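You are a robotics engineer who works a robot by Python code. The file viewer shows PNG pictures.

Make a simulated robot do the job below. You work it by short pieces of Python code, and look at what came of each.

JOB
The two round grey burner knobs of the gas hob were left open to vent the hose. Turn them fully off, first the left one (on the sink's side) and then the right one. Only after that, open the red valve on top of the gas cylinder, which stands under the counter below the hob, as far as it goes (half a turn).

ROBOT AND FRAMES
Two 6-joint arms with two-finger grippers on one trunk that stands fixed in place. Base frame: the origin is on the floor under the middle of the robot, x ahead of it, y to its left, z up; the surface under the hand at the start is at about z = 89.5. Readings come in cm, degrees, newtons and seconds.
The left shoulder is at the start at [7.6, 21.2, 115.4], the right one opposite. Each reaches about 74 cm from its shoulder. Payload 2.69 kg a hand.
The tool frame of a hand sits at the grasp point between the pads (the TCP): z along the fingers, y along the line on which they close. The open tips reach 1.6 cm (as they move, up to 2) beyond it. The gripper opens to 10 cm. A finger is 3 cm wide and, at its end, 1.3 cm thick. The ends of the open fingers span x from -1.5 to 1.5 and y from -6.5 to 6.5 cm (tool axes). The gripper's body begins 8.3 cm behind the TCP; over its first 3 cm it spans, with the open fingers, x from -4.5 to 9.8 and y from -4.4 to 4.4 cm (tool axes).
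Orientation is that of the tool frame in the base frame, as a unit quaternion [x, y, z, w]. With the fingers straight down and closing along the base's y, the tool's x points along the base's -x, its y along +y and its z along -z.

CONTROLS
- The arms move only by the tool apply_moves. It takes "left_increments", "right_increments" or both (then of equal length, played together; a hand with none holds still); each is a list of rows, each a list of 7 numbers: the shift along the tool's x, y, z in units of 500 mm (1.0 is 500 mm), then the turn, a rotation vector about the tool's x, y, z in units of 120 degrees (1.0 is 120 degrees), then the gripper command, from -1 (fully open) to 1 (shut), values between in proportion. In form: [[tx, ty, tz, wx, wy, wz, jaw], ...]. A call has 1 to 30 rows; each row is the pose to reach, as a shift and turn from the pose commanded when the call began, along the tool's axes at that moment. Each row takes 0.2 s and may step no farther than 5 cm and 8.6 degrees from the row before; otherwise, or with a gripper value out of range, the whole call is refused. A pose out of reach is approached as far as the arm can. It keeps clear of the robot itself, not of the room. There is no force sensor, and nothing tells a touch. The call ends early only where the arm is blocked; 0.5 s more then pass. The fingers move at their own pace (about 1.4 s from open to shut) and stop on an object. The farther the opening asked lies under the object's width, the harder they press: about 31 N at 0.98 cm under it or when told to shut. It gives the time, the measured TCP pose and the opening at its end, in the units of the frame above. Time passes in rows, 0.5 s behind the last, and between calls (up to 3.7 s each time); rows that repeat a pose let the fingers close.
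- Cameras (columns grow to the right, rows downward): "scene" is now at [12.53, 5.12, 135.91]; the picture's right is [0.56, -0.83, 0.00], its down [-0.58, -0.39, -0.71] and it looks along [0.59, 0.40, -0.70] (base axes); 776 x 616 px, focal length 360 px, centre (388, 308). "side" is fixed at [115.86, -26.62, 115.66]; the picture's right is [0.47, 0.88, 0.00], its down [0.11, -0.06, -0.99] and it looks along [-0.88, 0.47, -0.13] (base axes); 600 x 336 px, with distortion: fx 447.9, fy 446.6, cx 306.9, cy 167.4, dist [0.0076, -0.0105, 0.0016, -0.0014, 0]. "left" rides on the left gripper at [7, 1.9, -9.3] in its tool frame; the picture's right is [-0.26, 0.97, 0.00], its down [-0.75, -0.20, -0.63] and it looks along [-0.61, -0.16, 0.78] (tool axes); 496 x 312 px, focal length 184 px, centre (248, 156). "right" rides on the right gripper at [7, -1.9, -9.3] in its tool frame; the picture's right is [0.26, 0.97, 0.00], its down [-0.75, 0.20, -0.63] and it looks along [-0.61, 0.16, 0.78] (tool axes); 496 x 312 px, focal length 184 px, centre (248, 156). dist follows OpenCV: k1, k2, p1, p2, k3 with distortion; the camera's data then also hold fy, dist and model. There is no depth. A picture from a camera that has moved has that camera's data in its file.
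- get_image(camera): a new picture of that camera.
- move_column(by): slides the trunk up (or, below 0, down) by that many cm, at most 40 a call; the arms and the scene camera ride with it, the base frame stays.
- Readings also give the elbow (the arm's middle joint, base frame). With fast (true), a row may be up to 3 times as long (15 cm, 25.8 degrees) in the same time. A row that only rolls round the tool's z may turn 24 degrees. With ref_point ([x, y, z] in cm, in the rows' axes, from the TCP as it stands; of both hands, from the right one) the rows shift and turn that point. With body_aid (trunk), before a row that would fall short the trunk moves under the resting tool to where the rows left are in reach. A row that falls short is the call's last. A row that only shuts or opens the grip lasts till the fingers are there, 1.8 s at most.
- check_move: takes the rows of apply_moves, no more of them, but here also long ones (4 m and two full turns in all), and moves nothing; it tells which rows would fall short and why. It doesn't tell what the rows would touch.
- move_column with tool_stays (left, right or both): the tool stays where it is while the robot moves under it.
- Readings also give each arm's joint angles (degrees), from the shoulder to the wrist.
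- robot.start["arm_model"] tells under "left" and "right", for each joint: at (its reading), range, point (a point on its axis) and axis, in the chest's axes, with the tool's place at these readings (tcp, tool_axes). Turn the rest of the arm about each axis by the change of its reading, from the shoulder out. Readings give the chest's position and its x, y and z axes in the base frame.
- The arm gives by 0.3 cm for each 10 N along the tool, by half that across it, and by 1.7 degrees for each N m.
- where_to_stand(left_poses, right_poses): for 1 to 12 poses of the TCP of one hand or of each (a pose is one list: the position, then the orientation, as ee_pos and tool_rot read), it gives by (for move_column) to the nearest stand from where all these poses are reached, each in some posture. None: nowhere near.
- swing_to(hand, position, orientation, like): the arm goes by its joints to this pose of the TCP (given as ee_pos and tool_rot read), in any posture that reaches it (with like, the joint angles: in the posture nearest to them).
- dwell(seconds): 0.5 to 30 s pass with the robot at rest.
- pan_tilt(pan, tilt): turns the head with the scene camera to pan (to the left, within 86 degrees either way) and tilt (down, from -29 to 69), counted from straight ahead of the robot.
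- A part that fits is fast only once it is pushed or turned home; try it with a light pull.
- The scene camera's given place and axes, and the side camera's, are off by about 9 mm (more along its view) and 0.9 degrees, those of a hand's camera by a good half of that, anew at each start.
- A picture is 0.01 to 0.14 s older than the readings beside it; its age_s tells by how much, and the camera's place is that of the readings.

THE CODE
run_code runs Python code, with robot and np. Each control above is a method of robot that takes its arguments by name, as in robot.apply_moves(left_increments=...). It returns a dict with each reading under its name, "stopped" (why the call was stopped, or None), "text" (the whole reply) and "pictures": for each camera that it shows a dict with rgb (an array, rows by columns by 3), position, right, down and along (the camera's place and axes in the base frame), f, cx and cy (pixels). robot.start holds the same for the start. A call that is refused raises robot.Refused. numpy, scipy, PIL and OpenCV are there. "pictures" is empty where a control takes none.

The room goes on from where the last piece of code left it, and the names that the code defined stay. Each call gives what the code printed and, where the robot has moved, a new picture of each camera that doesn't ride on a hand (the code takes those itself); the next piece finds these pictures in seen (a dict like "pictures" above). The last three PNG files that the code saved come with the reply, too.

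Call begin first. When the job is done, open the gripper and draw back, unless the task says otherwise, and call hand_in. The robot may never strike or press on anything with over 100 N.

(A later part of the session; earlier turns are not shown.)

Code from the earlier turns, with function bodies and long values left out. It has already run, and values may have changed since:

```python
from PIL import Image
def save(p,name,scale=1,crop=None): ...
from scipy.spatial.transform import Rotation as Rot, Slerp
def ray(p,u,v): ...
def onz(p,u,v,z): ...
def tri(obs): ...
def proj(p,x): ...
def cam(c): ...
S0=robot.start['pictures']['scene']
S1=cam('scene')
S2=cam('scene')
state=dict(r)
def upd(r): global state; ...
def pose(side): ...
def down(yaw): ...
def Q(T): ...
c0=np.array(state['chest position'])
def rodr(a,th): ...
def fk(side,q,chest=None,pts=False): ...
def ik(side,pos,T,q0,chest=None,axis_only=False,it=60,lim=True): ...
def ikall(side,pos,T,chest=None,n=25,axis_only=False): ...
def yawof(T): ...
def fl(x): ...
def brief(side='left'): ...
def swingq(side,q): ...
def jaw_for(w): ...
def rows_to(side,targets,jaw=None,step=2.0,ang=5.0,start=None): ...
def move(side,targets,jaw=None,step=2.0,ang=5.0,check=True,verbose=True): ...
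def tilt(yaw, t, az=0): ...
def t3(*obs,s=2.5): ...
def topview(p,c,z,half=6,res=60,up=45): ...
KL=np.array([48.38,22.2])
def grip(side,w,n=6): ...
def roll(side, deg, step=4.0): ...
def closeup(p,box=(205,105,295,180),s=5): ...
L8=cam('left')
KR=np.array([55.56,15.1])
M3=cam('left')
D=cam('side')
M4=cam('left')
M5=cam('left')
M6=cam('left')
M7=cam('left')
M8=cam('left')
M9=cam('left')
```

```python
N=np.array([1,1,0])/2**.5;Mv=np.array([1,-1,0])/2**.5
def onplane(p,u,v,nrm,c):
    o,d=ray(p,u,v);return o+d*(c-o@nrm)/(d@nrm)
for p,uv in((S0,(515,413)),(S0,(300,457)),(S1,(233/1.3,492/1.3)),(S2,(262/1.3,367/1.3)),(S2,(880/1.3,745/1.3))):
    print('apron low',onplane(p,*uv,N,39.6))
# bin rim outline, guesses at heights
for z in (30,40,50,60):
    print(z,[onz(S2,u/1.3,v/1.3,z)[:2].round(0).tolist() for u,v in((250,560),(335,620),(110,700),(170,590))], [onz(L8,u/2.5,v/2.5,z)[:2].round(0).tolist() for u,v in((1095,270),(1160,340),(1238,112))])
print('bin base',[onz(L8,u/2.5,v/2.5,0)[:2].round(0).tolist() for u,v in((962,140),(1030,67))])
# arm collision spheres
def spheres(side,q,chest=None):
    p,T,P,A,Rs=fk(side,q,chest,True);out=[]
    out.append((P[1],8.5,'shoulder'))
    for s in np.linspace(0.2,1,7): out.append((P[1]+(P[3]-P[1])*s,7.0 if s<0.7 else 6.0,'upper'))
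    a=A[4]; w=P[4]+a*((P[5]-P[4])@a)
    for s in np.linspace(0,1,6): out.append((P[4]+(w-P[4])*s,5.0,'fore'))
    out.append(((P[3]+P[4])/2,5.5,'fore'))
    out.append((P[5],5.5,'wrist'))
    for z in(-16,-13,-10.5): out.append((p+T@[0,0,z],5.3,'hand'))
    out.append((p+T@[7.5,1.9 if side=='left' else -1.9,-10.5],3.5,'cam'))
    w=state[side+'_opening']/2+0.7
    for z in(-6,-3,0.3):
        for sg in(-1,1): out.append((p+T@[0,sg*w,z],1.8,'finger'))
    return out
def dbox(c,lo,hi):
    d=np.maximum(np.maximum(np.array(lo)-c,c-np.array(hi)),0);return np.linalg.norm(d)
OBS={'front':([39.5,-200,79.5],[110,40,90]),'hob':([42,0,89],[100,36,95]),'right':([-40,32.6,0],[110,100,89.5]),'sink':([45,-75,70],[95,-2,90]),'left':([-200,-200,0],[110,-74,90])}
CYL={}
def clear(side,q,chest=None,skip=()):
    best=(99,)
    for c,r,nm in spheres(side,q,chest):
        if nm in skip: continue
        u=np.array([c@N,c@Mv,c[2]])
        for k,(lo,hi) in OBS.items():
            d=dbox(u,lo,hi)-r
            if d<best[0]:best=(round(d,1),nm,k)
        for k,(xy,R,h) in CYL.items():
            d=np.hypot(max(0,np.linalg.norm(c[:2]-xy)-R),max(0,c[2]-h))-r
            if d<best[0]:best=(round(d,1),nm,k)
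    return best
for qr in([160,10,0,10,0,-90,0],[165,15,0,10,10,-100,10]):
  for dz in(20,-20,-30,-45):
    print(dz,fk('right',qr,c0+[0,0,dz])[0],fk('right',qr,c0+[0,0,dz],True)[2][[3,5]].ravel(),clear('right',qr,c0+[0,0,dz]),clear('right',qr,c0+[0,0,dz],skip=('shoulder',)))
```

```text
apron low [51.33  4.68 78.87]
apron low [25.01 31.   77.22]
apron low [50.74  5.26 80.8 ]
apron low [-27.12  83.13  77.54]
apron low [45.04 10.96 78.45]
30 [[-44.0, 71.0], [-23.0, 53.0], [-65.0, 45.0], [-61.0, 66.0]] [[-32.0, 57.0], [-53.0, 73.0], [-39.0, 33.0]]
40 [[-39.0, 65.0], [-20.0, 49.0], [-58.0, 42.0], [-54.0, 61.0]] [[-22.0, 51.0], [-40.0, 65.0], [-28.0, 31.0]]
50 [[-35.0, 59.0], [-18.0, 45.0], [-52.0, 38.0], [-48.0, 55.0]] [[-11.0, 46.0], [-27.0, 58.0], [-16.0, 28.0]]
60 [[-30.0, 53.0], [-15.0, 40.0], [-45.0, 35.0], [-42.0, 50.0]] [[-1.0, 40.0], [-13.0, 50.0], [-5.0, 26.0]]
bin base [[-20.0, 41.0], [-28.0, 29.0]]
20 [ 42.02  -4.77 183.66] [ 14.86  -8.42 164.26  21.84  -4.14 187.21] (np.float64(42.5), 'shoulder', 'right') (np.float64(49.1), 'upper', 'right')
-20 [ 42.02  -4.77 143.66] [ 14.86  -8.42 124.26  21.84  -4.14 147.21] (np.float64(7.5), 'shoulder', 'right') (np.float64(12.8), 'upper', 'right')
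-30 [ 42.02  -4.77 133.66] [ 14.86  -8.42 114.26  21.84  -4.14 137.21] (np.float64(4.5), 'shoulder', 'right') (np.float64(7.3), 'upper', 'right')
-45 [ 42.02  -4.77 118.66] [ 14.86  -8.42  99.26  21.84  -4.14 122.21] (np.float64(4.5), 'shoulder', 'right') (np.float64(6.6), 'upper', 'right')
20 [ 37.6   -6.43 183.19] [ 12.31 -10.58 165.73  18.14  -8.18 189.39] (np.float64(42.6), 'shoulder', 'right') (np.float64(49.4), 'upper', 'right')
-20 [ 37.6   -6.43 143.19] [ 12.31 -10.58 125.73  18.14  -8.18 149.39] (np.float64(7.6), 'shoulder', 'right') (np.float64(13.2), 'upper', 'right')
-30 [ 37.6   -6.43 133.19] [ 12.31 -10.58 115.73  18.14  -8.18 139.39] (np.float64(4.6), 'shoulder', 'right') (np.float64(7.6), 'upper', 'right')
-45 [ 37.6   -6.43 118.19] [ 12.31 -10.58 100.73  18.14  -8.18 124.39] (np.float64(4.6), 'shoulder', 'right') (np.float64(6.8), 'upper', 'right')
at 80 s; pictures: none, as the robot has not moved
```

```python
OBS['front']=([39.5,-200,77],[110,40,90]);CYL['bin']=(np.array([-33,46]),20,40);CYL['gas']=(np.array([58,33]),15,55)
qr=np.array([155,22,0,12,10,-100,10.])
for dz in(20,-30,-45):
    print(dz,fk('right',qr,c0+[0,0,dz])[0],fk('right',qr,c0+[0,0,dz],True)[2][[3,5]].ravel(),clear('right',qr,c0+[0,0,dz],skip=('shoulder',)))
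r=swingq('right',qr)
def trace(side,qs,chest=None,n=6):
    for a,b in zip(qs[:-1],qs[1:]):
        a=np.array(a,float);b=np.array(b,float)
        for s in np.linspace(0,1,n)[1:]:
            q=a+(b-a)*s;p,T,P,A,_=fk(side,q,chest,True);print(q.round(0),'tcp',p.round(0),'z',T[:,2].round(1),'elb',P[3].round(0),'wr',P[5].round(0),*clear(side,q,chest,skip=('shoulder',)))
        print()
trace('left',[state['left_joint angles'],[10,15,0,120,0,-105,45],[-40,25,0,135,0,-100,45],[-30,25,0,80,0,-60,45]])
```

```text
20 [ 44.86 -14.21 179.91] [ 17.46 -14.36 165.39  26.16 -15.23 188.25] (np.float64(48.9), 'upper', 'right')
-30 [ 44.86 -14.21 129.91] [ 17.46 -14.36 115.39  26.16 -15.23 138.25] (np.float64(6.1), 'upper', 'right')
-45 [ 44.86 -14.21 114.91] [ 17.46 -14.36 100.39  26.16 -15.23 123.25] (np.float64(4.2), 'upper', 'right')
Traceback (most recent call last):
  File "code29", line 5, in <module>
    r=swingq('right',qr)
  File "code12", line 7, in swingq
    r=upd(robot.swing_to(hand=side,position=fl(p),orientation=fl(Q(T)),like=fl(q)));brief(side);return r
          ~~~~~~~~~~~~~~^^^^^^^^^^^^^^^^^^^^^^^^^^^^^^^^^^^^^^^^^^^^^^^^^^^^^^^^^^
Refused: it found no way there; nothing moved
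at 80 s; pictures: scene, side
```

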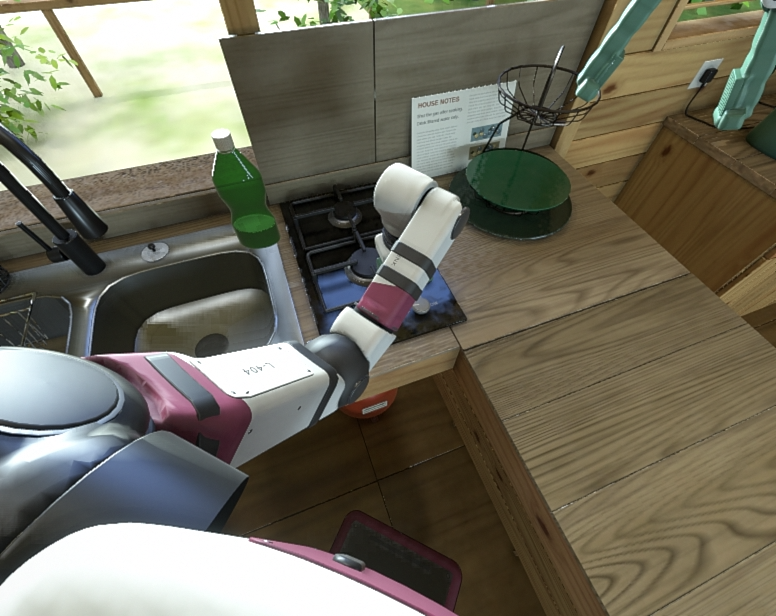

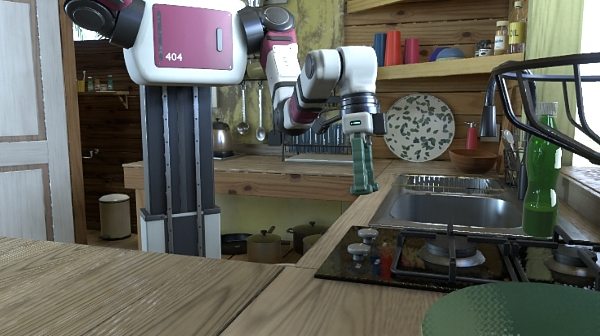

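```python
def qtargets(side,qs,step=3.0,ang=6.0):
    # poses along a joint path, spaced for one row each
    out=[];pa,Ta=fk(side,qs[0])
    for a,b in zip(qs[:-1],qs[1:]):
        a=np.array(a,float);b=np.array(b,float)
        for s in np.linspace(0,1,301)[1:]:
            p,T=fk(side,a+(b-a)*s)
            if np.linalg.norm(p-pa)>step or np.degrees(Rot.from_matrix(Ta.T@T).magnitude())>ang or s==1:
                out.append((p,T));pa,Ta=p,T
    return out
def qmove(side,qs,step=3.0,ang=6.0,check=True,jaw=None):
    return move(side,qtargets(side,[state[side+'_joint angles']]+list(qs),step,ang),step=4.8,ang=8.3,check=check,jaw=jaw)
for qr in ([155,22,0,12,10,-100,10.],[145,22,0,30,10,-100,10.],[140,15,0,40,10,-100,10.],[150,10,0,30,10,-100,10.]):
    print(qr,fk('right',qr)[0],clear('right',qr,c0+[0,0,-30],skip=('shoulder',)),clear('right',qr,c0+[0,0,-45],skip=('shoulder',)))
    c=qmove('right',[qr],check='only')
def trace(side,qs,chest=None,n=6):
    for a,b in zip(qs[:-1],qs[1:]):
        a=np.array(a,float);b=np.array(b,float)
        for s in np.linspace(0,1,n)[1:]:
            q=a+(b-a)*s;p,T,P,A,_=fk(side,q,chest,True);print(q.round(0),'tcp',p.round(0),'z',T[:,2].round(1),'elb',P[3].round(0),'wr',P[5].round(0),*clear(side,q,chest,skip=('shoulder',)))
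        print()
trace('left',[state['left_joint angles'],[10,15,0,120,0,-105,45],[-40,25,0,135,0,-100,45],[-30,25,0,80,0,-60,45]])
```

```text
[155, 22, 0, 12, 10, -100, 10.0] [ 44.83 -14.24 179.87] (np.float64(6.1), 'upper', 'right') (np.float64(4.2), 'upper', 'right')
check: right hand would fall short: row 1, 2, 3, 4, 5, 6, 7, 8, 9, 10, 11, 12, 13, 14, 15 (row 1: the arm would meet the robot's body; short by 0.6 cm and 1.0 degrees; another posture of the arm reaches the last pose; with body_aid the robot looks for a place from which the rows are in reach)
[145, 22, 0, 30, 10, -100, 10.0] [ 47.4  -14.19 181.37] (np.float64(5.0), 'upper', 'right') (np.float64(1.8), 'upper', 'right')
check: every row is in reach
[140, 15, 0, 40, 10, -100, 10.0] [ 48.26  -7.09 180.26] (np.float64(4.9), 'upper', 'right') (np.float64(2.0), 'upper', 'right')
check: right hand would fall short: row 2, 3, 4, 5, 6, 7, 8, 9, 10, 11, 12, 13, 14, 15 (row 2: the arm would meet the robot's body; short by 1.3 cm and 3.0 degrees; another posture of the arm reaches the last pose; with body_aid the robot looks for a place from which the rows are in reach)
[150, 10, 0, 30, 10, -100, 10.0] [ 43.48  -1.58 181.15] (np.float64(6.2), 'upper', 'right') (np.float64(5.4), 'upper', 'right')
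check: right hand would fall short: row 1, 2, 3, 4, 5, 6, 7, 8, 9, 10, 11, 12, 13, 14, 15 (row 1: the arm would meet the robot's body; short by 1.7 cm and 3.0 degrees; another posture of the arm reaches the last pose; with body_aid the robot looks for a place from which the rows are in reach)
[  32.    1.    0.   90.   -1. -109.   55.] tcp [ 52.  22. 102.] z [ 0.2  0.  -1. ] elb [ 25.  20. 112.] wr [ 47.  22. 122.] 4.9 finger hob
[  27.    4.    0.   98.   -1. -108.   52.] tcp [ 50.  26. 102.] z [ 0.3  0.1 -1. ] elb [ 23.  22. 111.] wr [ 44.  25. 122.] 4.7 finger hob
[  21.    8.    0.  105.   -0. -107.   50.] tcp [ 48.  30. 103.] z [ 0.3  0.1 -0.9] elb [ 20.  24. 110.] wr [ 41.  27. 122.] 5.1 finger hob
[  16.   11.    0.  113.   -0. -106.   47.] tcp [ 46.  33. 103.] z [ 0.4  0.2 -0.9] elb [ 18.  26. 109.] wr [ 38.  29. 122.] 5.8 finger hob
[  10.   15.    0.  120.    0. -105.   45.] tcp [ 44.  35. 104.] z [ 0.4  0.2 -0.9] elb [ 15.  28. 108.] wr [ 35.  30. 122.] 7.0 finger hob

[   0.   17.    0.  123.    0. -104.   45.] tcp [ 38.  38. 101.] z [ 0.3  0.3 -0.9] elb [ 10.  30. 108.] wr [ 31.  32. 119.] 3.9 finger hob
[ -10.   19.    0.  126.    0. -103.   45.] tcp [31. 40. 98.] z [ 0.2  0.3 -0.9] elb [  4.  31. 108.] wr [ 27.  33. 117.] 1.8 finger hob
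[ -20.   21.    0.  129.    0. -102.   45.] tcp [25. 42. 97.] z [ 0.1  0.3 -0.9] elb [ -1.  31. 109.] wr [ 22.  34. 116.] 4.1 finger sink
[ -30.   23.    0.  132.    0. -101.   45.] tcp [18. 43. 96.] z [ 0.   0.4 -0.9] elb [ -6.  32. 111.] wr [ 18.  35. 115.] 3.1 finger front
[ -40.   25.    0.  135.    0. -100.   45.] tcp [12. 44. 96.] z [-0.1  0.4 -0.9] elb [-10.  32. 114.] wr [ 14.  35. 115.] 3.1 finger front

[-38.  25.   0. 124.   0. -92.  45.] tcp [12. 45. 93.] z [-0.1  0.4 -0.9] elb [-10.  32. 114.] wr [ 14.  37. 111.] -0.8 finger front
[-36.  25.   0. 113.   0. -84.  45.] tcp [12. 47. 89.] z [-0.1  0.4 -0.9] elb [ -9.  32. 113.] wr [ 14.  39. 108.] -1.8 finger front
[-34.  25.   0. 102.   0. -76.  45.] tcp [11. 49. 85.] z [-0.1  0.4 -0.9] elb [ -8.  32. 113.] wr [ 14.  41. 104.] -1.8 finger front
[-32.  25.   0.  91.   0. -68.  45.] tcp [ 9. 51. 82.] z [-0.2  0.4 -0.9] elb [ -7.  33. 112.] wr [ 12.  42. 101.] -3.5 hand front
[-30.  25.   0.  80.   0. -60.  45.] tcp [ 7. 52. 80.] z [-0.2  0.4 -0.9] elb [ -6.  33. 112.] wr [11. 44. 98.] -5.3 hand front
at 80 s; pictures: scene, side
```

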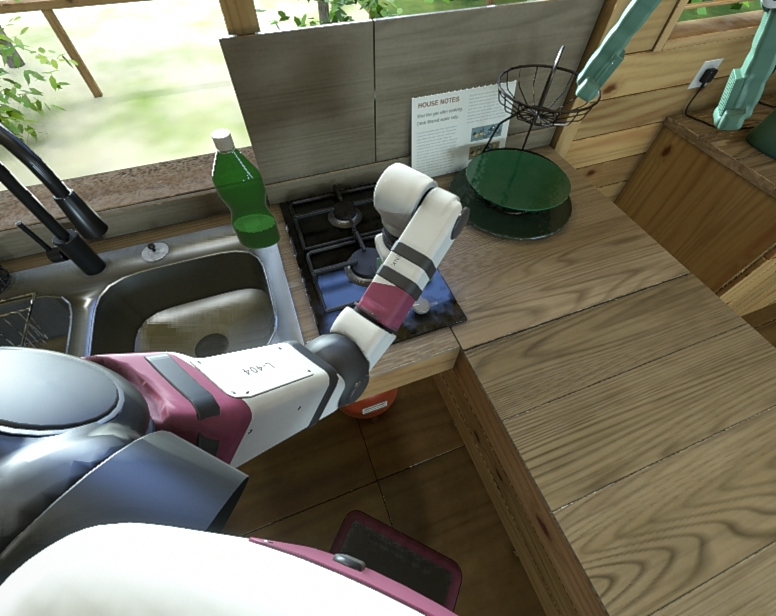

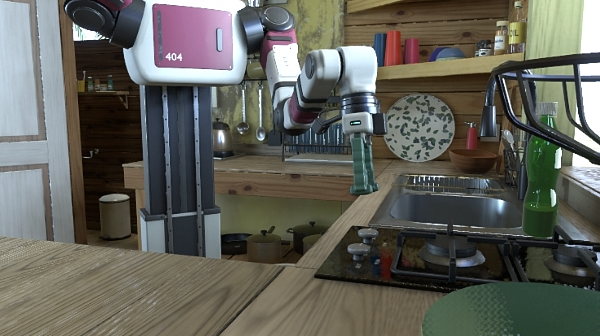

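```python
r=qmove('right',[[145,22,0,30,10,-100,10.]])
for qr in ([163,27,0,25,10,-100,10.],[165,35,0,25,10,-100,10.],[160,22,0,25,10,-100,10.]):
    print(qr,fk('right',qr)[0],clear('right',qr,c0+[0,0,-30],skip=('shoulder',)),clear('right',qr,c0+[0,0,-45],skip=('shoulder',)))
    c=qmove('right',[qr],check='only')
qs=[[12,3,0,122,0,-105,45],[-15,6,0,138,0,-105,45],[-45,8,0,138,0,-100,45]]
trace('left',[state['left_joint angles']]+qs,n=4)
c=qmove('left',qs,check='only')
```

```text
check: every row is in reach
t 81.0 stop None right [ 55.24  -4.56 142.6 ] z [ 0.13  0.01 -0.99] yaw 1.0 open 9.96 q [123.5, 3.6, 0.0, 4.3, 25.6, -113.0, 25.3] elb [30.34, -8.68, 152.95] chest 135.24
[163, 27, 0, 25, 10, -100, 10.0] [ 33.62 -16.51 190.28] (np.float64(6.7), 'upper', 'right') (np.float64(5.2), 'upper', 'right')
check: right hand would fall short: row 1, 2, 3, 4, 5, 6, 7, 8, 9, 10, 11, 12, 13, 14, 15, 16, 17, 18, 19 (row 1: the arm would meet the robot's body; short by 3.2 cm and 5.0 degrees; another posture of the arm reaches the last pose; with body_aid the robot looks for a place from which the rows are in reach)
[165, 35, 0, 25, 10, -100, 10.0] [ 31.22 -24.16 191.38] (np.float64(6.4), 'upper', 'right') (np.float64(4.2), 'upper', 'right')
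check: right hand would fall short: row 1, 2, 3, 4, 5, 6, 7, 8, 9, 10, 11, 12, 13, 14, 15, 16, 17, 18, 19, 20 (row 1: the arm would meet the robot's body; short by 3.1 cm and 5.0 degrees; another posture of the arm reaches the last pose; with body_aid the robot looks for a place from which the rows are in reach)
[160, 22, 0, 25, 10, -100, 10.0] [ 36.58 -12.04 188.16] (np.float64(6.7), 'upper', 'right') (np.float64(5.5), 'upper', 'right')
check: right hand would fall short: row 1, 2, 3, 4, 5, 6, 7, 8, 9, 10, 11, 12, 13, 14, 15, 16, 17 (row 1: the arm would meet the robot's body; short by 3.2 cm and 5.0 degrees; another posture of the arm reaches the last pose; with body_aid the robot looks for a place from which the rows are in reach)
[  29.   -1.    0.   96.   -1. -108.   53.] tcp [ 51.  21. 103.] z [ 0.3 -0.  -1. ] elb [ 24.  19. 111.] wr [ 45.  21. 122.] 4.8 finger hob
[  21.    1.    0.  109.   -0. -106.   49.] tcp [ 48.  24. 103.] z [ 0.4  0.  -0.9] elb [ 20.  21. 109.] wr [ 40.  24. 122.] 5.0 finger hob
[  12.    3.    0.  122.    0. -105.   45.] tcp [ 45.  27. 104.] z [ 0.5  0.  -0.9] elb [ 16.  22. 108.] wr [ 35.  26. 122.] 6.0 finger hob

[   3.    4.    0.  127.    0. -105.   45.] tcp [ 40.  29. 102.] z [ 0.4  0.1 -0.9] elb [ 11.  23. 107.] wr [ 31.  28. 120.] 3.7 finger hob
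[  -6.    5.    0.  133.    0. -105.   45.] tcp [ 35.  31. 100.] z [ 0.4  0.1 -0.9] elb [  7.  24. 106.] wr [ 27.  29. 119.] 2.2 finger hob
[ -15.    6.    0.  138.    0. -105.   45.] tcp [29. 32. 99.] z [ 0.3  0.1 -0.9] elb [  2.  24. 107.] wr [ 23.  30. 118.] 2.4 finger hob

[ -25.    7.    0.  138.    0. -103.   45.] tcp [23. 33. 96.] z [ 0.2  0.1 -1. ] elb [ -3.  24. 108.] wr [ 19.  31. 116.] 2.9 finger hob
[ -35.    7.    0.  138.    0. -102.   45.] tcp [15. 34. 94.] z [ 0.   0.2 -1. ] elb [ -8.  24. 110.] wr [ 15.  31. 114.] 3.5 finger front
[ -45.    8.    0.  138.    0. -100.   45.] tcp [ 8. 35. 94.] z [-0.1  0.2 -1. ] elb [-12.  23. 113.] wr [ 10.  32. 114.] 7.0 finger front

check: every row is in reach
at 81 s; pictures: scene, side
```

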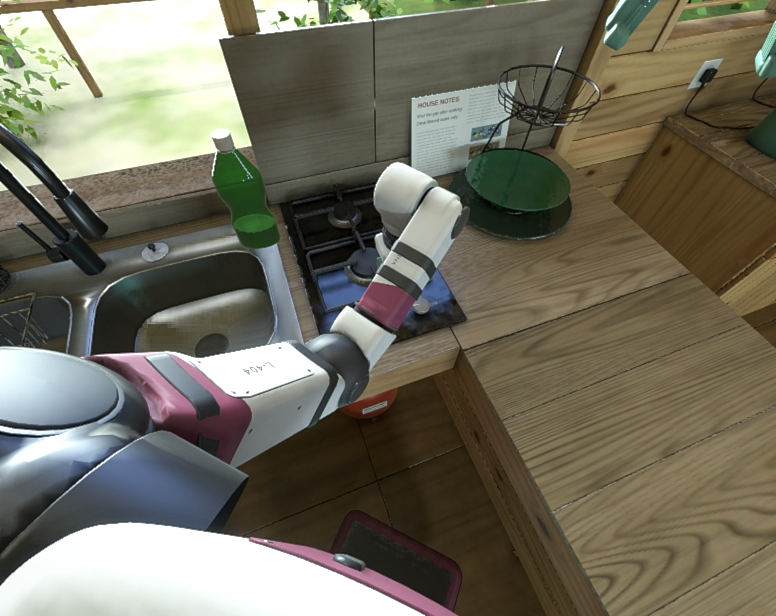

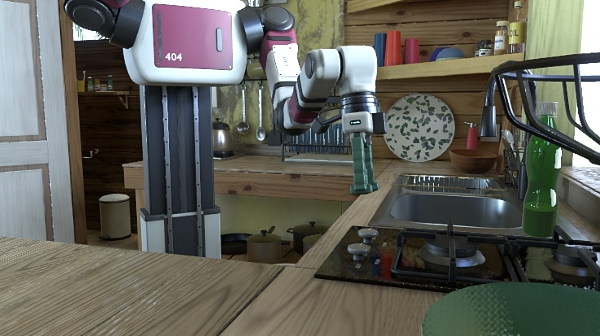

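```python
print(r['text'][:1500])
for qr in ([120,20,0,15,20,-110,25.],[115,20,0,25,20,-110,25.],[123,25,0,10,20,-110,25.],[110,15,0,20,20,-110,25.]):
    print(qr,fk('right',qr)[0])
    c=qmove('right',[qr],check='only')
```

```text
clock: 81.0
left_ee_pos: [52.78, 18.02, 103.08]
left_tool_rot: [-0.381, 0.921, -0.034, 0.078]
left_opening: 6.02
left_joint angles: [37.9, -3.1, 0.0, 83.1, -1.2, -109.5, 57.1]
left_elbow: [26.7, 17.43, 114.17]
right_ee_pos: [55.24, -4.56, 142.6]
right_tool_rot: [-0.009, 0.998, 0.007, 0.065]
right_opening: 9.96
right_joint angles: [123.5, 3.6, 0.0, 4.3, 25.6, -113.0, 25.3]
right_elbow: [30.34, -8.68, 152.95]
right hand out of reach, approached as far as the arm can: row 2 (row 2: the arm would meet the robot's body; short by 1.8 cm and 3.0 degrees)
right joints allow a turn about the tool's z of: [0.0, -190.0]
trunk travel left (down, up): [-91.1, 2.9]
chest position: [0.04, 0.03, 135.24]
chest axes: [[1.0, 0.0, -0.0002], [0.0, 1.0, 0.0001], [0.0002, -0.0001, 1.0]]
head pan, tilt: [25.0, 55.0]
[120, 20, 0, 15, 20, -110, 25.0] [ 60.01 -17.93 150.12]
check: every row is in reach
[115, 20, 0, 25, 20, -110, 25.0] [ 61.74 -18.   150.32]
check: every row is in reach
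[123, 25, 0, 10, 20, -110, 25.0] [ 58.64 -21.87 151.51]
check: every row is in reach
[110, 15, 0, 20, 20, -110, 25.0] [ 62.14 -15.74 142.03]
check: every row is in reach
at 81 s; pictures: scene, side
```

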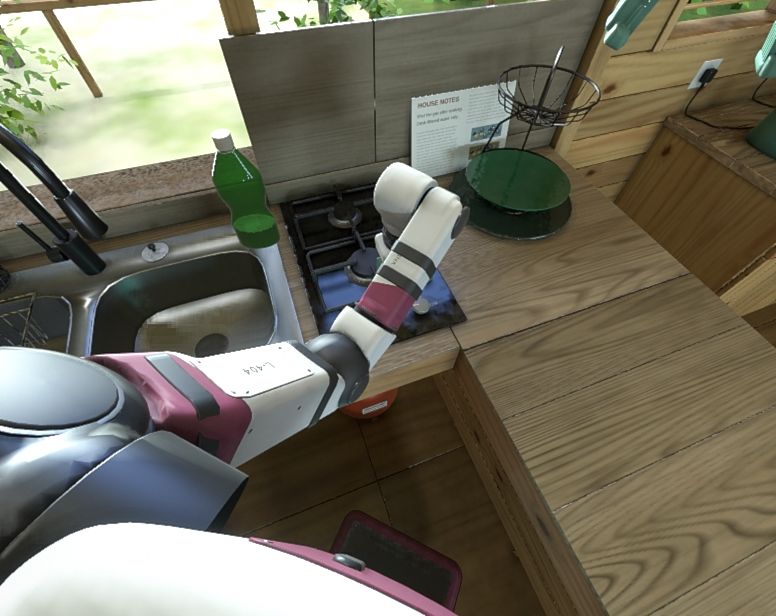

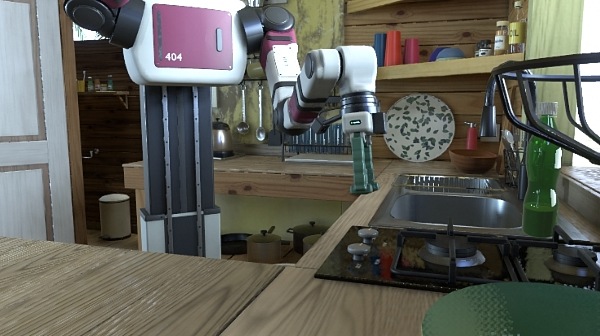

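```python
r=qmove('right',[[118,25,0,25,20,-108,25.]])
for qr in ([145,28,0,30,10,-100,10.],[163,27,0,25,10,-100,10.],[165,35,0,25,10,-100,10.],[160,22,0,25,10,-100,10.],[165,45,0,25,10,-100,10.]):
    print(qr,fk('right',qr)[0],clear('right',qr,c0+[0,0,-30],skip=('shoulder',)),clear('right',qr,c0+[0,0,-45],skip=('shoulder',)))
    c=qmove('right',[qr],check='only')
```

```text
check: every row is in reach
t 83.1 stop None right [ 61.31 -21.63 154.68] z [ 0.57  0.07 -0.82] yaw -19.5 open 9.96 q [117.4, 25.1, 0.0, 25.9, 20.2, -108.3, 25.0] elb [32.64, -19.35, 154.2] chest 135.36
[145, 28, 0, 30, 10, -100, 10.0] [ 46.79 -20.25 182.44] (np.float64(4.7), 'upper', 'right') (np.float64(0.6), 'upper', 'right')
check: every row is in reach
[163, 27, 0, 25, 10, -100, 10.0] [ 33.6  -16.57 190.4 ] (np.float64(6.7), 'upper', 'right') (np.float64(5.2), 'upper', 'right')
check: every row is in reach
[165, 35, 0, 25, 10, -100, 10.0] [ 31.2  -24.22 191.5 ] (np.float64(6.4), 'upper', 'right') (np.float64(4.2), 'upper', 'right')
check: every row is in reach
[160, 22, 0, 25, 10, -100, 10.0] [ 36.56 -12.1  188.28] (np.float64(6.7), 'upper', 'right') (np.float64(5.5), 'upper', 'right')
check: every row is in reach
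[165, 45, 0, 25, 10, -100, 10.0] [ 30.12 -34.   190.3 ] (np.float64(5.8), 'upper', 'right') (np.float64(2.2), 'upper', 'right')
check: every row is in reach
at 83 s; pictures: scene, side
```

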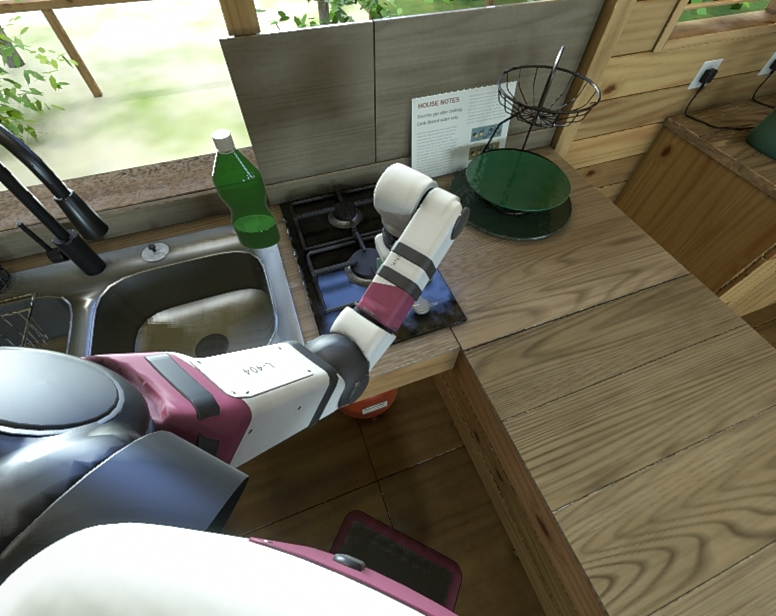

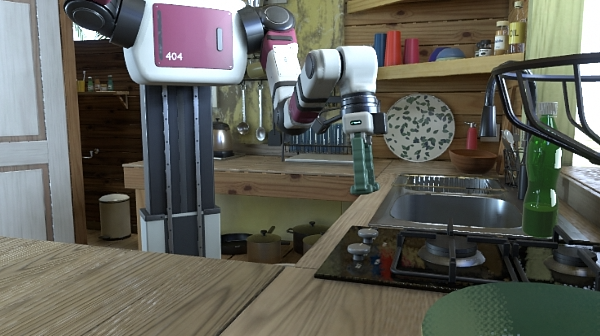

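```python
r=qmove('right',[[162,29,0,25,10,-100,10.]])
qs=[[14,2,0,124,0,-98,45],[-15,4,0,140,0,-90,45],[-45,5,0,140,0,-92,45]]
trace('left',[state['left_joint angles']]+qs,n=4)
c=qmove('left',qs,check='only')
```

```text
check: every row is in reach
t 86.8 stop None right [ 34.38 -18.8  190.15] z [ 0.99  0.1  -0.06] yaw -36.5 open 9.96 q [164.0, 29.1, 0.0, 20.4, 9.4, -97.6, 9.7] elb [12.76, -17.55, 167.4] chest 135.38
[  30.   -1.    0.   97.   -1. -106.   53.] tcp [ 52.  21. 104.] z [ 0.3 -0.  -0.9] elb [ 24.  19. 112.] wr [ 45.  21. 123.] 5.8 finger hob
[  22.    0.    0.  110.   -0. -102.   49.] tcp [ 51.  23. 105.] z [ 0.5 -0.  -0.9] elb [ 21.  20. 110.] wr [ 41.  24. 123.] 7.1 finger hob
[ 14.   2.   0. 124.   0. -98.  45.] tcp [ 48.  26. 108.] z [ 0.6 -0.  -0.8] elb [ 17.  22. 108.] wr [ 35.  26. 124.] 9.4 finger hob

[  4.   3.   0. 129.   0. -95.  45.] tcp [ 44.  28. 105.] z [ 0.6  0.  -0.8] elb [ 12.  23. 107.] wr [ 31.  27. 121.] 6.8 finger hob
[ -5.   3.   0. 135.   0. -93.  45.] tcp [ 39.  30. 103.] z [ 0.6  0.1 -0.8] elb [  7.  23. 107.] wr [ 27.  28. 120.] 4.9 finger hob
[-15.   4.   0. 140.   0. -90.  45.] tcp [ 34.  31. 102.] z [ 0.6  0.1 -0.8] elb [  2.  23. 107.] wr [ 22.  29. 119.] 4.0 finger hob

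[-25.   4.   0. 140.   0. -91.  45.] tcp [27. 33. 98.] z [ 0.4  0.1 -0.9] elb [ -3.  23. 108.] wr [ 19.  30. 117.] 2.0 finger hob
[-35.   5.   0. 140.   0. -91.  45.] tcp [20. 34. 95.] z [ 0.2  0.1 -1. ] elb [ -8.  22. 110.] wr [ 15.  31. 115.] 3.5 finger front
[-45.   5.   0. 140.   0. -92.  45.] tcp [12. 34. 94.] z [ 0.1  0.2 -1. ] elb [-12.  22. 113.] wr [ 10.  31. 114.] 5.7 finger front

check: every row is in reach
at 87 s; pictures: scene, side
```

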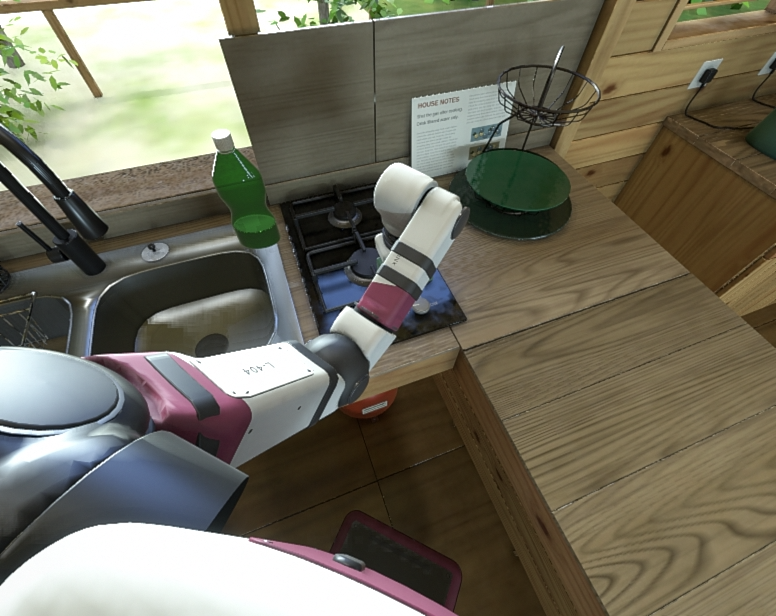

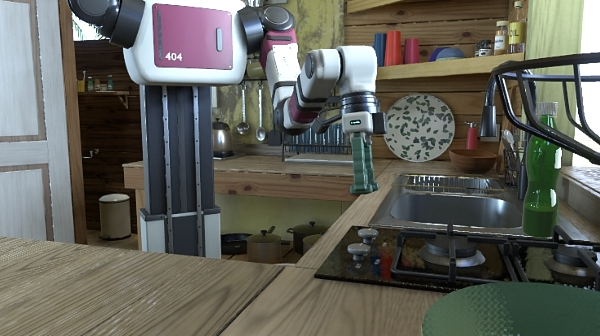

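```python
r=qmove('left',qs[:2],step=2.5)
if 'out of reach' not in r['text'] and not r['stopped']:
    r=qmove('left',qs[2:],step=2.5)
print(r['text'][-500:])
save(cam('left'),'l.png',2)
```

```text
check: every row is in reach
t 89.8 stop None left [ 34.17  31.07 102.12] z [ 0.58  0.09 -0.81] yaw 53.1 open 6.02 q [-15.6, 3.8, 0.0, 140.2, 0.2, -89.2, 44.9] elb [1.44, 22.82, 106.98] chest 135.38
check: every row is in reach
t 92.2 stop None left [11.58 33.93 94.26] z [ 0.06  0.16 -0.98] yaw 52.9 open 6.02 q [-45.0, 4.4, 0.0, 140.7, -0.9, -92.9, 44.4] elb [-12.06, 21.29, 113.45] chest 135.38
-92.9, 44.4]
left_elbow: [-12.06, 21.29, 113.45]
right_ee_pos: [34.38, -18.83, 190.14]
right_tool_rot: [-0.017, 0.728, 0.054, 0.683]
right_opening: 9.96
right_joint angles: [164.1, 29.0, 0.0, 20.1, 9.3, -97.4, 9.6]
right_elbow: [12.5, -17.6, 167.05]
left joints allow a turn about the tool's z of: [210.0, -120.0]
trunk travel left (down, up): [-91.1, 2.9]
chest position: [0.01, 0.02, 135.38]
chest axes: [[1.0, 0.0, 0.0001], [0.0, 1.0, 0.0001], [-0.0001, -0.0001, 1.0]]
head pan, tilt: [25.0, 55.0]
at 92 s; pictures: scene, side, l.png
```

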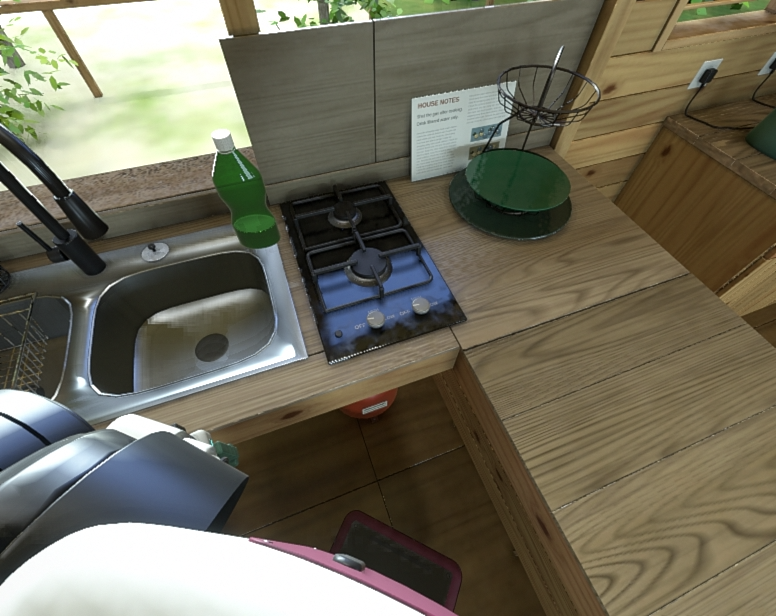

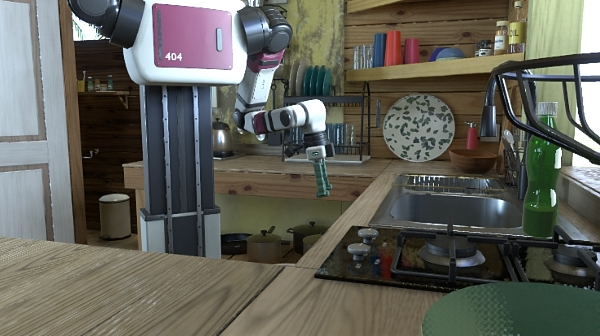

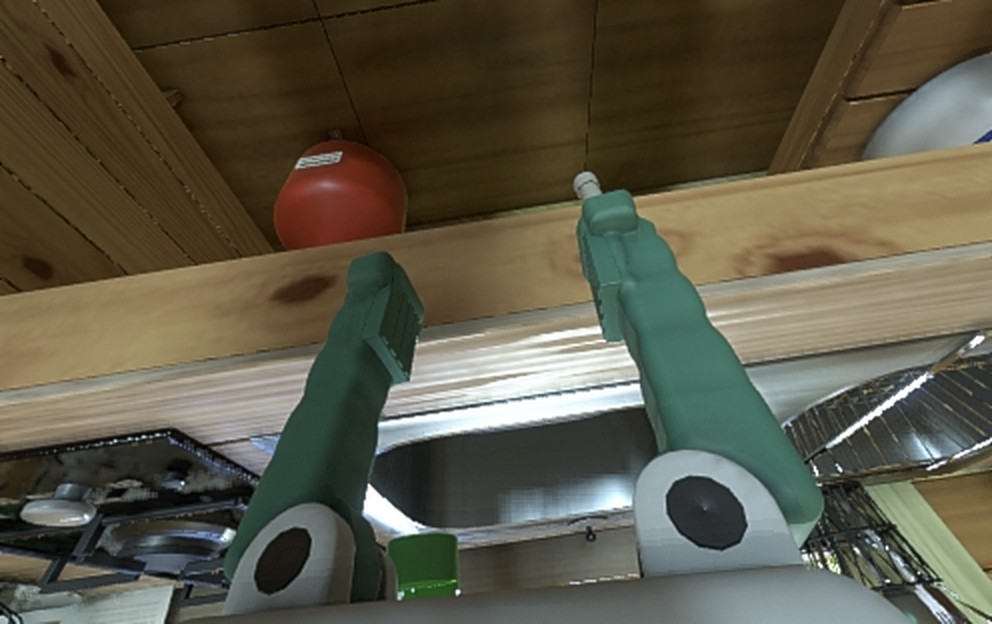

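```python
r=qmove('left',[[-53,6,0,140,0,-90,45]],step=2)
cz=np.array(state['chest position'])
for dz in range(0,-56,-6): print(dz,*clear('left',state['left_joint angles'],cz+[0,0,dz],skip=('shoulder',)),*clear('right',state['right_joint angles'],cz+[0,0,dz]))
```

```text
check: every row is in reach
t 93.2 stop None left [ 5.84 34.75 93.99] z [-0.04  0.17 -0.98] yaw 54.2 open 6.02 q [-53.3, 6.8, 0.0, 140.3, 0.7, -90.0, 46.0] elb [-15.66, 21.74, 116.39] chest 135.38
0 8.8 finger front 42.6 shoulder right
-6 8.2 finger front 36.9 shoulder right
-12 6.6 hand front 31.2 shoulder right
-18 6.4 hand front 25.5 shoulder right
-24 6.4 hand front 20.1 shoulder right
-30 6.6 hand front 14.9 shoulder right
-36 7.1 wrist front 10.2 shoulder right
-42 7.9 wrist front 6.5 shoulder right
-48 11.0 wrist front 4.6 shoulder right
-54 15.0 wrist sink 4.5 shoulder right
at 93 s; pictures: scene, side
```

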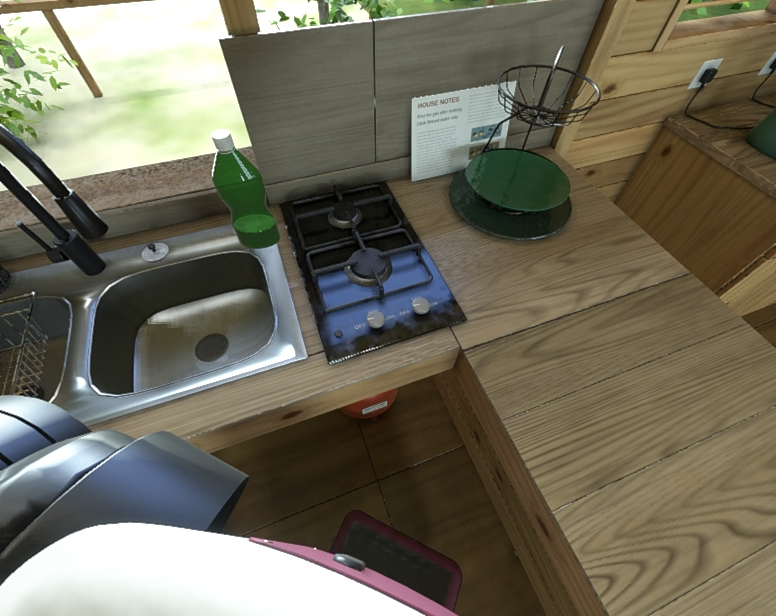

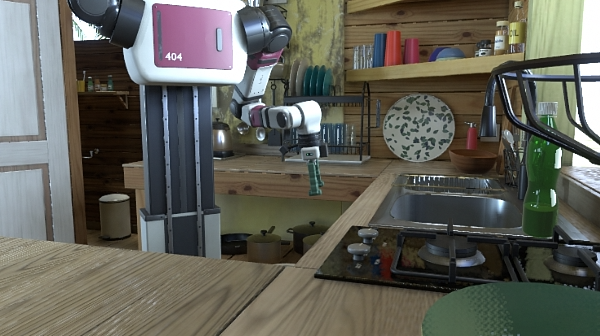

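```python
r=upd(robot.move_column(by=-25));brief();H1=cam('left')
r=upd(robot.move_column(by=-13));brief();brief('right')
H2=cam('left');save(H2,'l.png',2.5)
r=upd(robot.pan_tilt(pan=28,tilt=48))
```

```text
t 96.8 stop None left [ 5.86 34.81 69.02] z [-0.04  0.17 -0.98] yaw 54.2 open 6.02 q [-53.3, 6.5, 0.0, 140.3, 0.5, -90.1, 45.8] elb [-15.65, 21.56, 91.42] chest 110.5
t 99.0 stop None left [ 5.81 34.84 56.15] z [-0.04  0.17 -0.98] yaw 54.2 open 6.02 q [-53.3, 6.7, 0.0, 140.5, 0.6, -90.3, 45.9] elb [-15.63, 21.58, 78.43] chest 97.4
t 99.0 stop None right [ 34.44 -18.89 152.19] z [ 0.99  0.1  -0.06] yaw -36.6 open 9.96 q [164.0, 29.1, 0.0, 20.5, 9.4, -97.6, 9.6] elb [12.79, -17.68, 128.88] chest 97.4
at 100 s; pictures: scene, side, l.png
```

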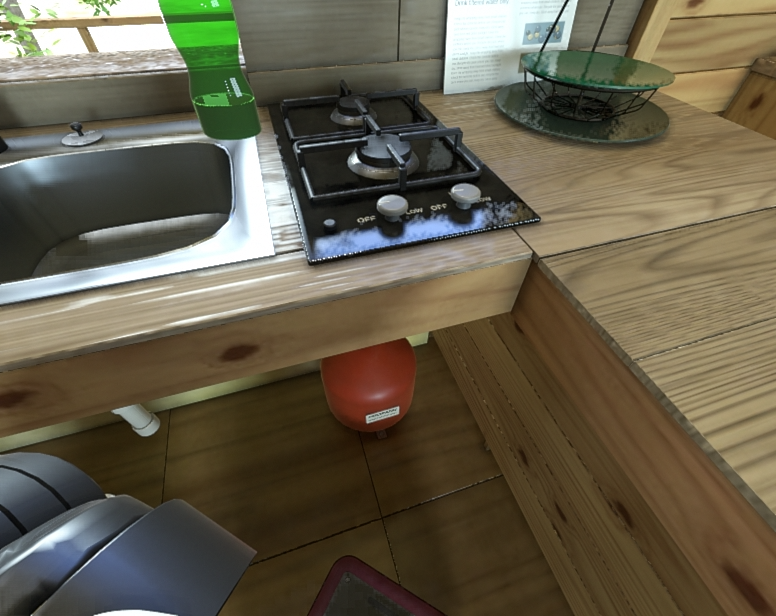

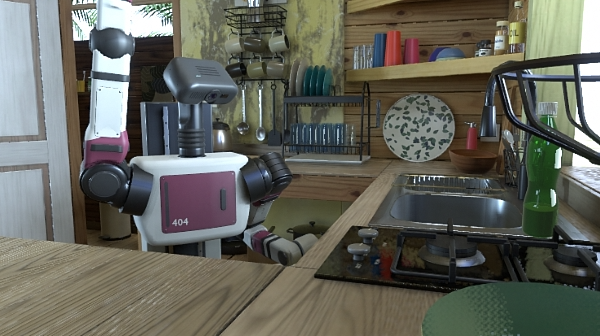

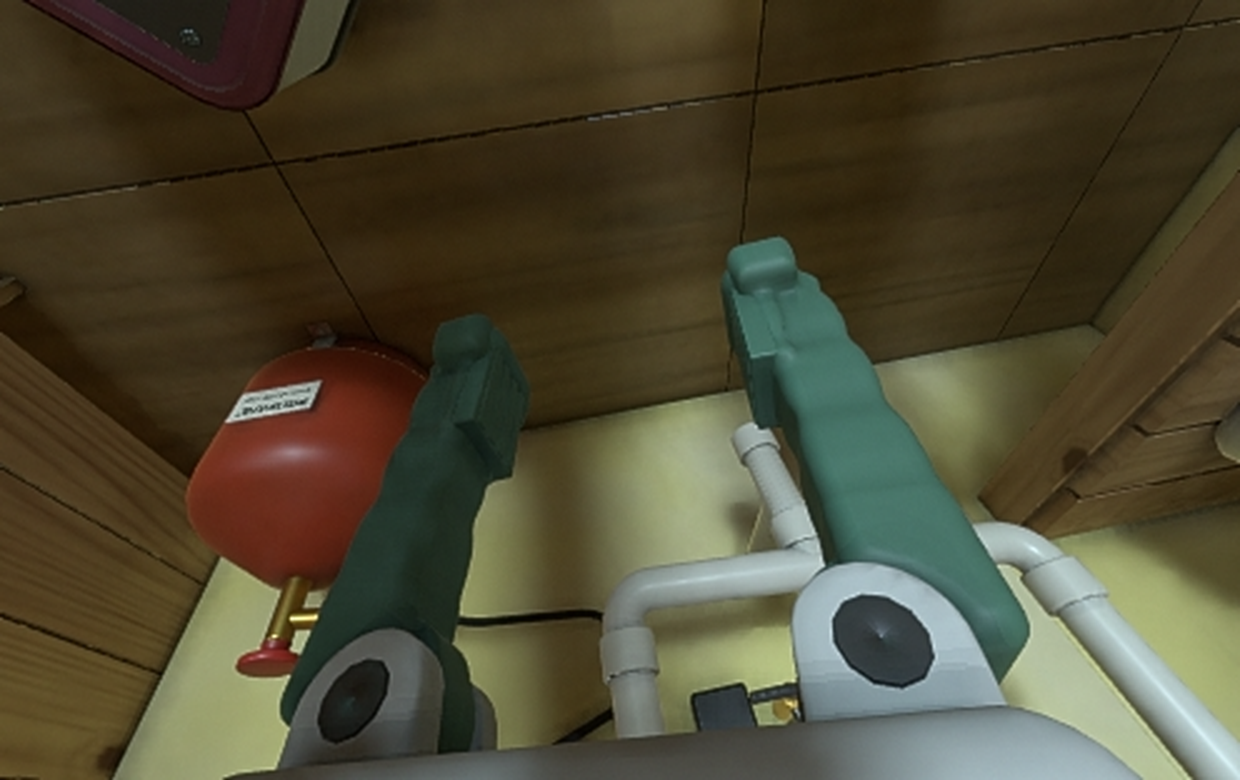

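```python
S6=seen['scene']
print('label',tri([(S0,330+358/5,400+333/5),(S6,383,415),(H2,274/2.5,401/2.5)]))
print('foot',tri([(S0,330+346/5,400+412/5),(S6,381,434),(H2,320/2.5,331/2.5)]))
o,d=ray(H2,268/2.5,663/2.5)
for t in (55,60,65,70,75): print(t,o+d*t)
o,d=ray(H2,298/2.5,583/2.5)
for t in (55,60,65,70,75): print(t,o+d*t)
for uv in((322,375),(415,365)):
    print([onz(S6,*uv,z)[:2] for z in(30,35,40)])
print('pipe end',tri([(S6,146,424),(H2,755/2.5,440/2.5)]))
save(H1,'l.png',2.5)
```

```text
label (array([53.23, 27.27, 19.38]), array([0.24, 0.1 , 0.31]))
foot (array([53.5 , 28.13,  4.12]), array([0.07, 0.28, 0.36]))
55 [52.44 35.66 47.62]
60 [57.15 36.3  46.06]
65 [61.86 36.94 44.5 ]
70 [66.56 37.58 42.94]
75 [71.27 38.22 41.38]
55 [50.1  35.49 41.68]
60 [54.6  36.11 39.58]
65 [59.09 36.74 37.48]
70 [63.58 37.36 35.38]
75 [68.08 37.98 33.27]
[array([51.36, 45.59]), array([49.15, 43.22]), array([46.94, 40.84])]
[array([66.59, 23.98]), array([63.51, 22.84]), array([60.42, 21.7 ])]
pipe end (array([19.13, 74.55, 31.35]), array([1.04, 1.04]))
at 100 s; pictures: l.png
```

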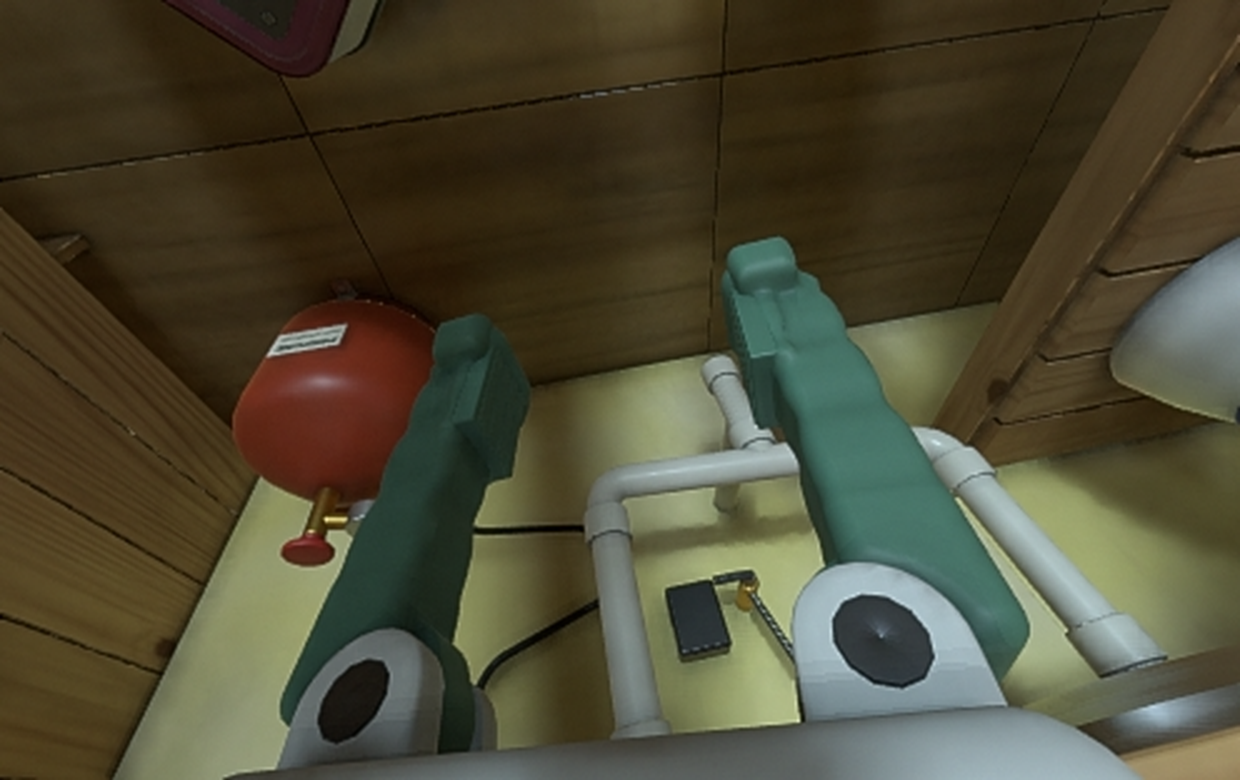

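```python
print('valve',t3((H1,308,548),(H2,268,661)))
print('stem base',t3((H1,326,493),(H2,298,583)))
print('pipe elbow',t3((H1,606,492),(H2,628,592)))
print('pipe collar',t3((H1,606,522),(H2,629,652)))
print('pipe end',t3((H1,720,368),(H2,755,440)))
print('bracket',t3((H1,85,240),(H2,18,285)))
print('base corner',t3((H1,305,75),(H2,243,110)))
V=np.array([62,36.5,44.5])
az0=np.degrees(np.arctan2(V[1]-21.2,V[0]-7.6));print(az0)
for t in (0,10,20,30):
  for cz_ in (60,65,70,75,80):
    q,e=ik('left',V,tilt(az0,t,az0),[70,25,0,30,0,-90,0],[0,0,cz_])
    print(t,cz_,q.round(0),round(e,2),*clear('left',q,[0,0,cz_],skip=('finger','hand','cam')))
```

```text
valve (array([63.02, 36.95, 43.93]), array([0.09, 0.09]))
stem base (array([63.91, 37.11, 35.25]), array([0.29, 0.29]))
pipe elbow (array([35.53, 62.72, 44.8 ]), array([0.34, 0.34]))
pipe collar (array([32.39, 58.72, 51.9 ]), array([0.17, 0.17]))
pipe end (array([18.17, 70.11, 33.71]), array([0.01, 0.01]))
bracket (array([66.38, -3.08,  2.5 ]), array([0.15, 0.15]))
base corner (array([19.16, 18.45, 25.31]), array([0.09, 0.09]))
15.708637829015748
0 60 [  77.   28.    0.   30.   19. -110.    9.] 2.9 -0.5 fore gas
0 65 [  72.   27.    0.   30.   19. -104.   10.] 2.76 1.1 fore gas
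0 70 [ 67.  25.   0.  30.  19. -99.  10.] 3.05 2.7 upper sink
0 75 [ 62.  23.   0.  30.  19. -94.  10.] 3.75 1.1 upper front
0 80 [ 58.  22.   0.  30.  18. -89.  11.] 4.79 -0.9 upper front
10 60 [  72.   29.    0.   41.   20. -105.   13.] 0.0 -2.2 fore gas
10 65 [ 66.  27.   0.  41.  20. -99.  13.] 0.0 -0.8 fore gas
10 70 [ 64.  25.   0.  36.  19. -91.  12.] 0.0 1.4 fore gas
10 75 [ 69.  23.   0.  14.  18. -74.   8.] 0.22 -0.3 upper front
10 80 [ 68.  21.   0.   4.  17. -64.   7.] 1.74 -4.0 upper front
20 60 [  60.   29.    0.   65.   21. -106.   19.] 0.0 -4.2 fore gas
20 65 [  55.   27.    0.   64.   19. -100.   18.] 0.0 -3.1 fore gas
20 70 [ 51.  24.   0.  61.  17. -93.  17.] 0.0 -1.6 fore gas
20 75 [ 49.  22.   0.  54.  15. -84.  16.] 0.0 0.3 fore gas
20 80 [ 49.  20.   0.  43.  14. -73.  15.] 0.0 1.3 upper front
30 60 [  52.   28.    0.   79.   18. -103.   21.] 0.0 -5.0 fore gas
30 65 [ 47.  26.   0.  78.  16. -96.  21.] 0.0 -4.1 fore gas
30 70 [ 43.  23.   0.  74.  13. -88.  20.] 0.0 -2.9 fore gas
30 75 [ 40.  21.   0.  68.  11. -79.  19.] 0.0 -1.5 fore gas
30 80 [ 39.  19.   0.  58.   9. -69.  18.] 0.0 0.3 fore gas
at 100 s; pictures: none, as the robot has not moved
```

```python
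V=np.array([63,37,44.])
CYL['gas']=(V[:2],13,31);CYL['dome']=(V[:2],7,36);CYL['pipe']=(np.array([32.5,59]),3.5,80);CYL['bin']=(np.array([-33,46]),20,42)
OBS['base']=([-30,-30,0],[27,27,27])
def G(phi,t): return tilt(phi,t,phi)
for t in (20,25,30,40,50):
  for cz_ in (60,66,72,78):
    ch=[0,0,cz_];ok=[]
    for sg in(1,-1):
      q=np.array([50,24,0,60,15,-90,18.])
      for phi in np.arange(15,15+sg*90,sg*5):
        q,e=ik('left',V,G(phi,t),q,ch)
        cl=clear('left',q,ch)
        if e>0.05 or q[3]<22 or abs(q[5])>112: break
        ok.append((phi,cl[0],q))
    ok.sort(key=lambda x:x[0])
    if ok: print(t,cz_,'phi',ok[0][0],ok[-1][0],'minclear',min(o[1] for o in ok),ok[0][2].round(0),ok[-1][2].round(0),*clear('left',ok[0][2],ch),*clear('left',ok[-1][2],ch))
```

```text
20 60 phi -40 70 minclear 2.1 [ 73.  35.   0.  34.  39. -97. -46.] [ 78.  22.   0.  22.  -0. -94.  67.] 5.7 upper sink 2.1 fore right
20 66 phi -40 65 minclear 2.5 [ 68.  33.   0.  31.  38. -90. -49.] [ 70.  20.   0.  29.   0. -90.  64.] 2.5 upper sink 2.8 fore right
20 72 phi -30 60 minclear 0.5 [ 60.  30.   0.  34.  36. -82. -39.] [ 66.  18.   0.  23.   0. -79.  60.] 0.5 upper sink 3.5 fore right
20 78 phi -15 40 minclear -0.6 [ 58.  26.   0.  26.  30. -68. -26.] [ 59.  18.   0.  24.   5. -68.  40.] -0.6 upper front 0.7 upper front
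25 60 phi -45 75 minclear 1.0 [ 70.  38.   0.  37.  46. -97. -50.] [ 78.  20.   0.  23.  -6. -94.  73.] 5.9 finger dome 1.0 fore right
25 66 phi -45 70 minclear 1.8 [ 65.  35.   0.  34.  45. -90. -54.] [ 68.  18.   0.  30.  -6. -90.  70.] 2.5 upper sink 1.8 fore right
25 72 phi -40 65 minclear -0.8 [ 62.  32.   0.  28.  44. -80. -53.] [ 64.  16.   0.  26.  -6. -80.  68.] -0.8 upper sink 2.6 fore right
25 78 phi -25 50 minclear -1.4 [ 54.  28.   0.  32.  38. -69. -37.] [ 57.  16.   0.  27.  -4. -68.  55.] -1.4 upper sink 1.8 upper front
30 60 phi -50 75 minclear 0.3 [ 70.  39.   0.  34.  52. -95. -58.] [ 74.  18.   0.  30. -12. -96.  74.] 5.5 upper sink 0.3 fore right
30 66 phi -45 75 minclear 0.6 [ 60.  37.   0.  42.  52. -89. -52.] [ 69.  16.   0.  26. -12. -88.  77.] 3.8 upper sink 0.6 fore right
30 72 phi -40 65 minclear 0.6 [ 55.  34.   0.  40.  50. -80. -51.] [ 60.  14.   0.  32. -12. -81.  70.] 0.6 upper sink 2.3 fore right
30 78 phi -30 55 minclear -1.7 [ 51.  30.   0.  36.  45. -69. -44.] [ 55.  13.   0.  29. -12. -68.  63.] -1.7 upper sink 2.7 upper front
40 60 phi -50 80 minclear -1.5 [ 62.  43.   0.  46.  66. -92. -54.] [ 74.  14.   0.  25. -23. -93.  82.] 6.0 finger dome -1.5 fore right
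40 66 phi -50 75 minclear -0.4 [ 59.  41.   0.  39.  64. -86. -62.] [ 65.  12.   0.  31. -24. -87.  80.] 3.6 upper sink -0.4 fore right
40 72 phi -45 70 minclear 0.3 [ 54.  37.   0.  37.  63. -77. -62.] [ 59.  11.   0.  28. -26. -77.  81.] 0.3 upper sink 1.0 fore right
40 78 phi -35 60 minclear -1.5 [ 47.  33.   0.  39.  59. -65. -54.] [ 53.  10.   0.  28. -27. -65.  76.] -1.5 upper sink 3.4 fore right
50 60 phi -50 80 minclear -2.3 [ 56.  47.   0.  50.  78. -86. -55.] [ 70.  11.   0.  27. -35. -91.  84.] 6.0 finger dome -2.3 fore right
50 66 phi -50 75 minclear -0.9 [ 54.  43.   0.  40.  77. -81. -65.] [ 62.   9.   0.  31. -36. -84.  84.] 4.4 upper sink -0.9 fore right
50 72 phi -45 70 minclear 0.8 [ 50.  40.   0.  38.  76. -72. -67.] [ 56.   8.   0.  27. -38. -74.  87.] 1.2 upper sink 0.8 fore right
50 78 phi -35 60 minclear -0.4 [ 42.  35.   0.  42.  72. -60. -61.] [ 49.   7.   0.  27. -41. -61.  85.] -0.4 upper sink 3.8 fore right
at 100 s; pictures: none, as the robot has not moved
```

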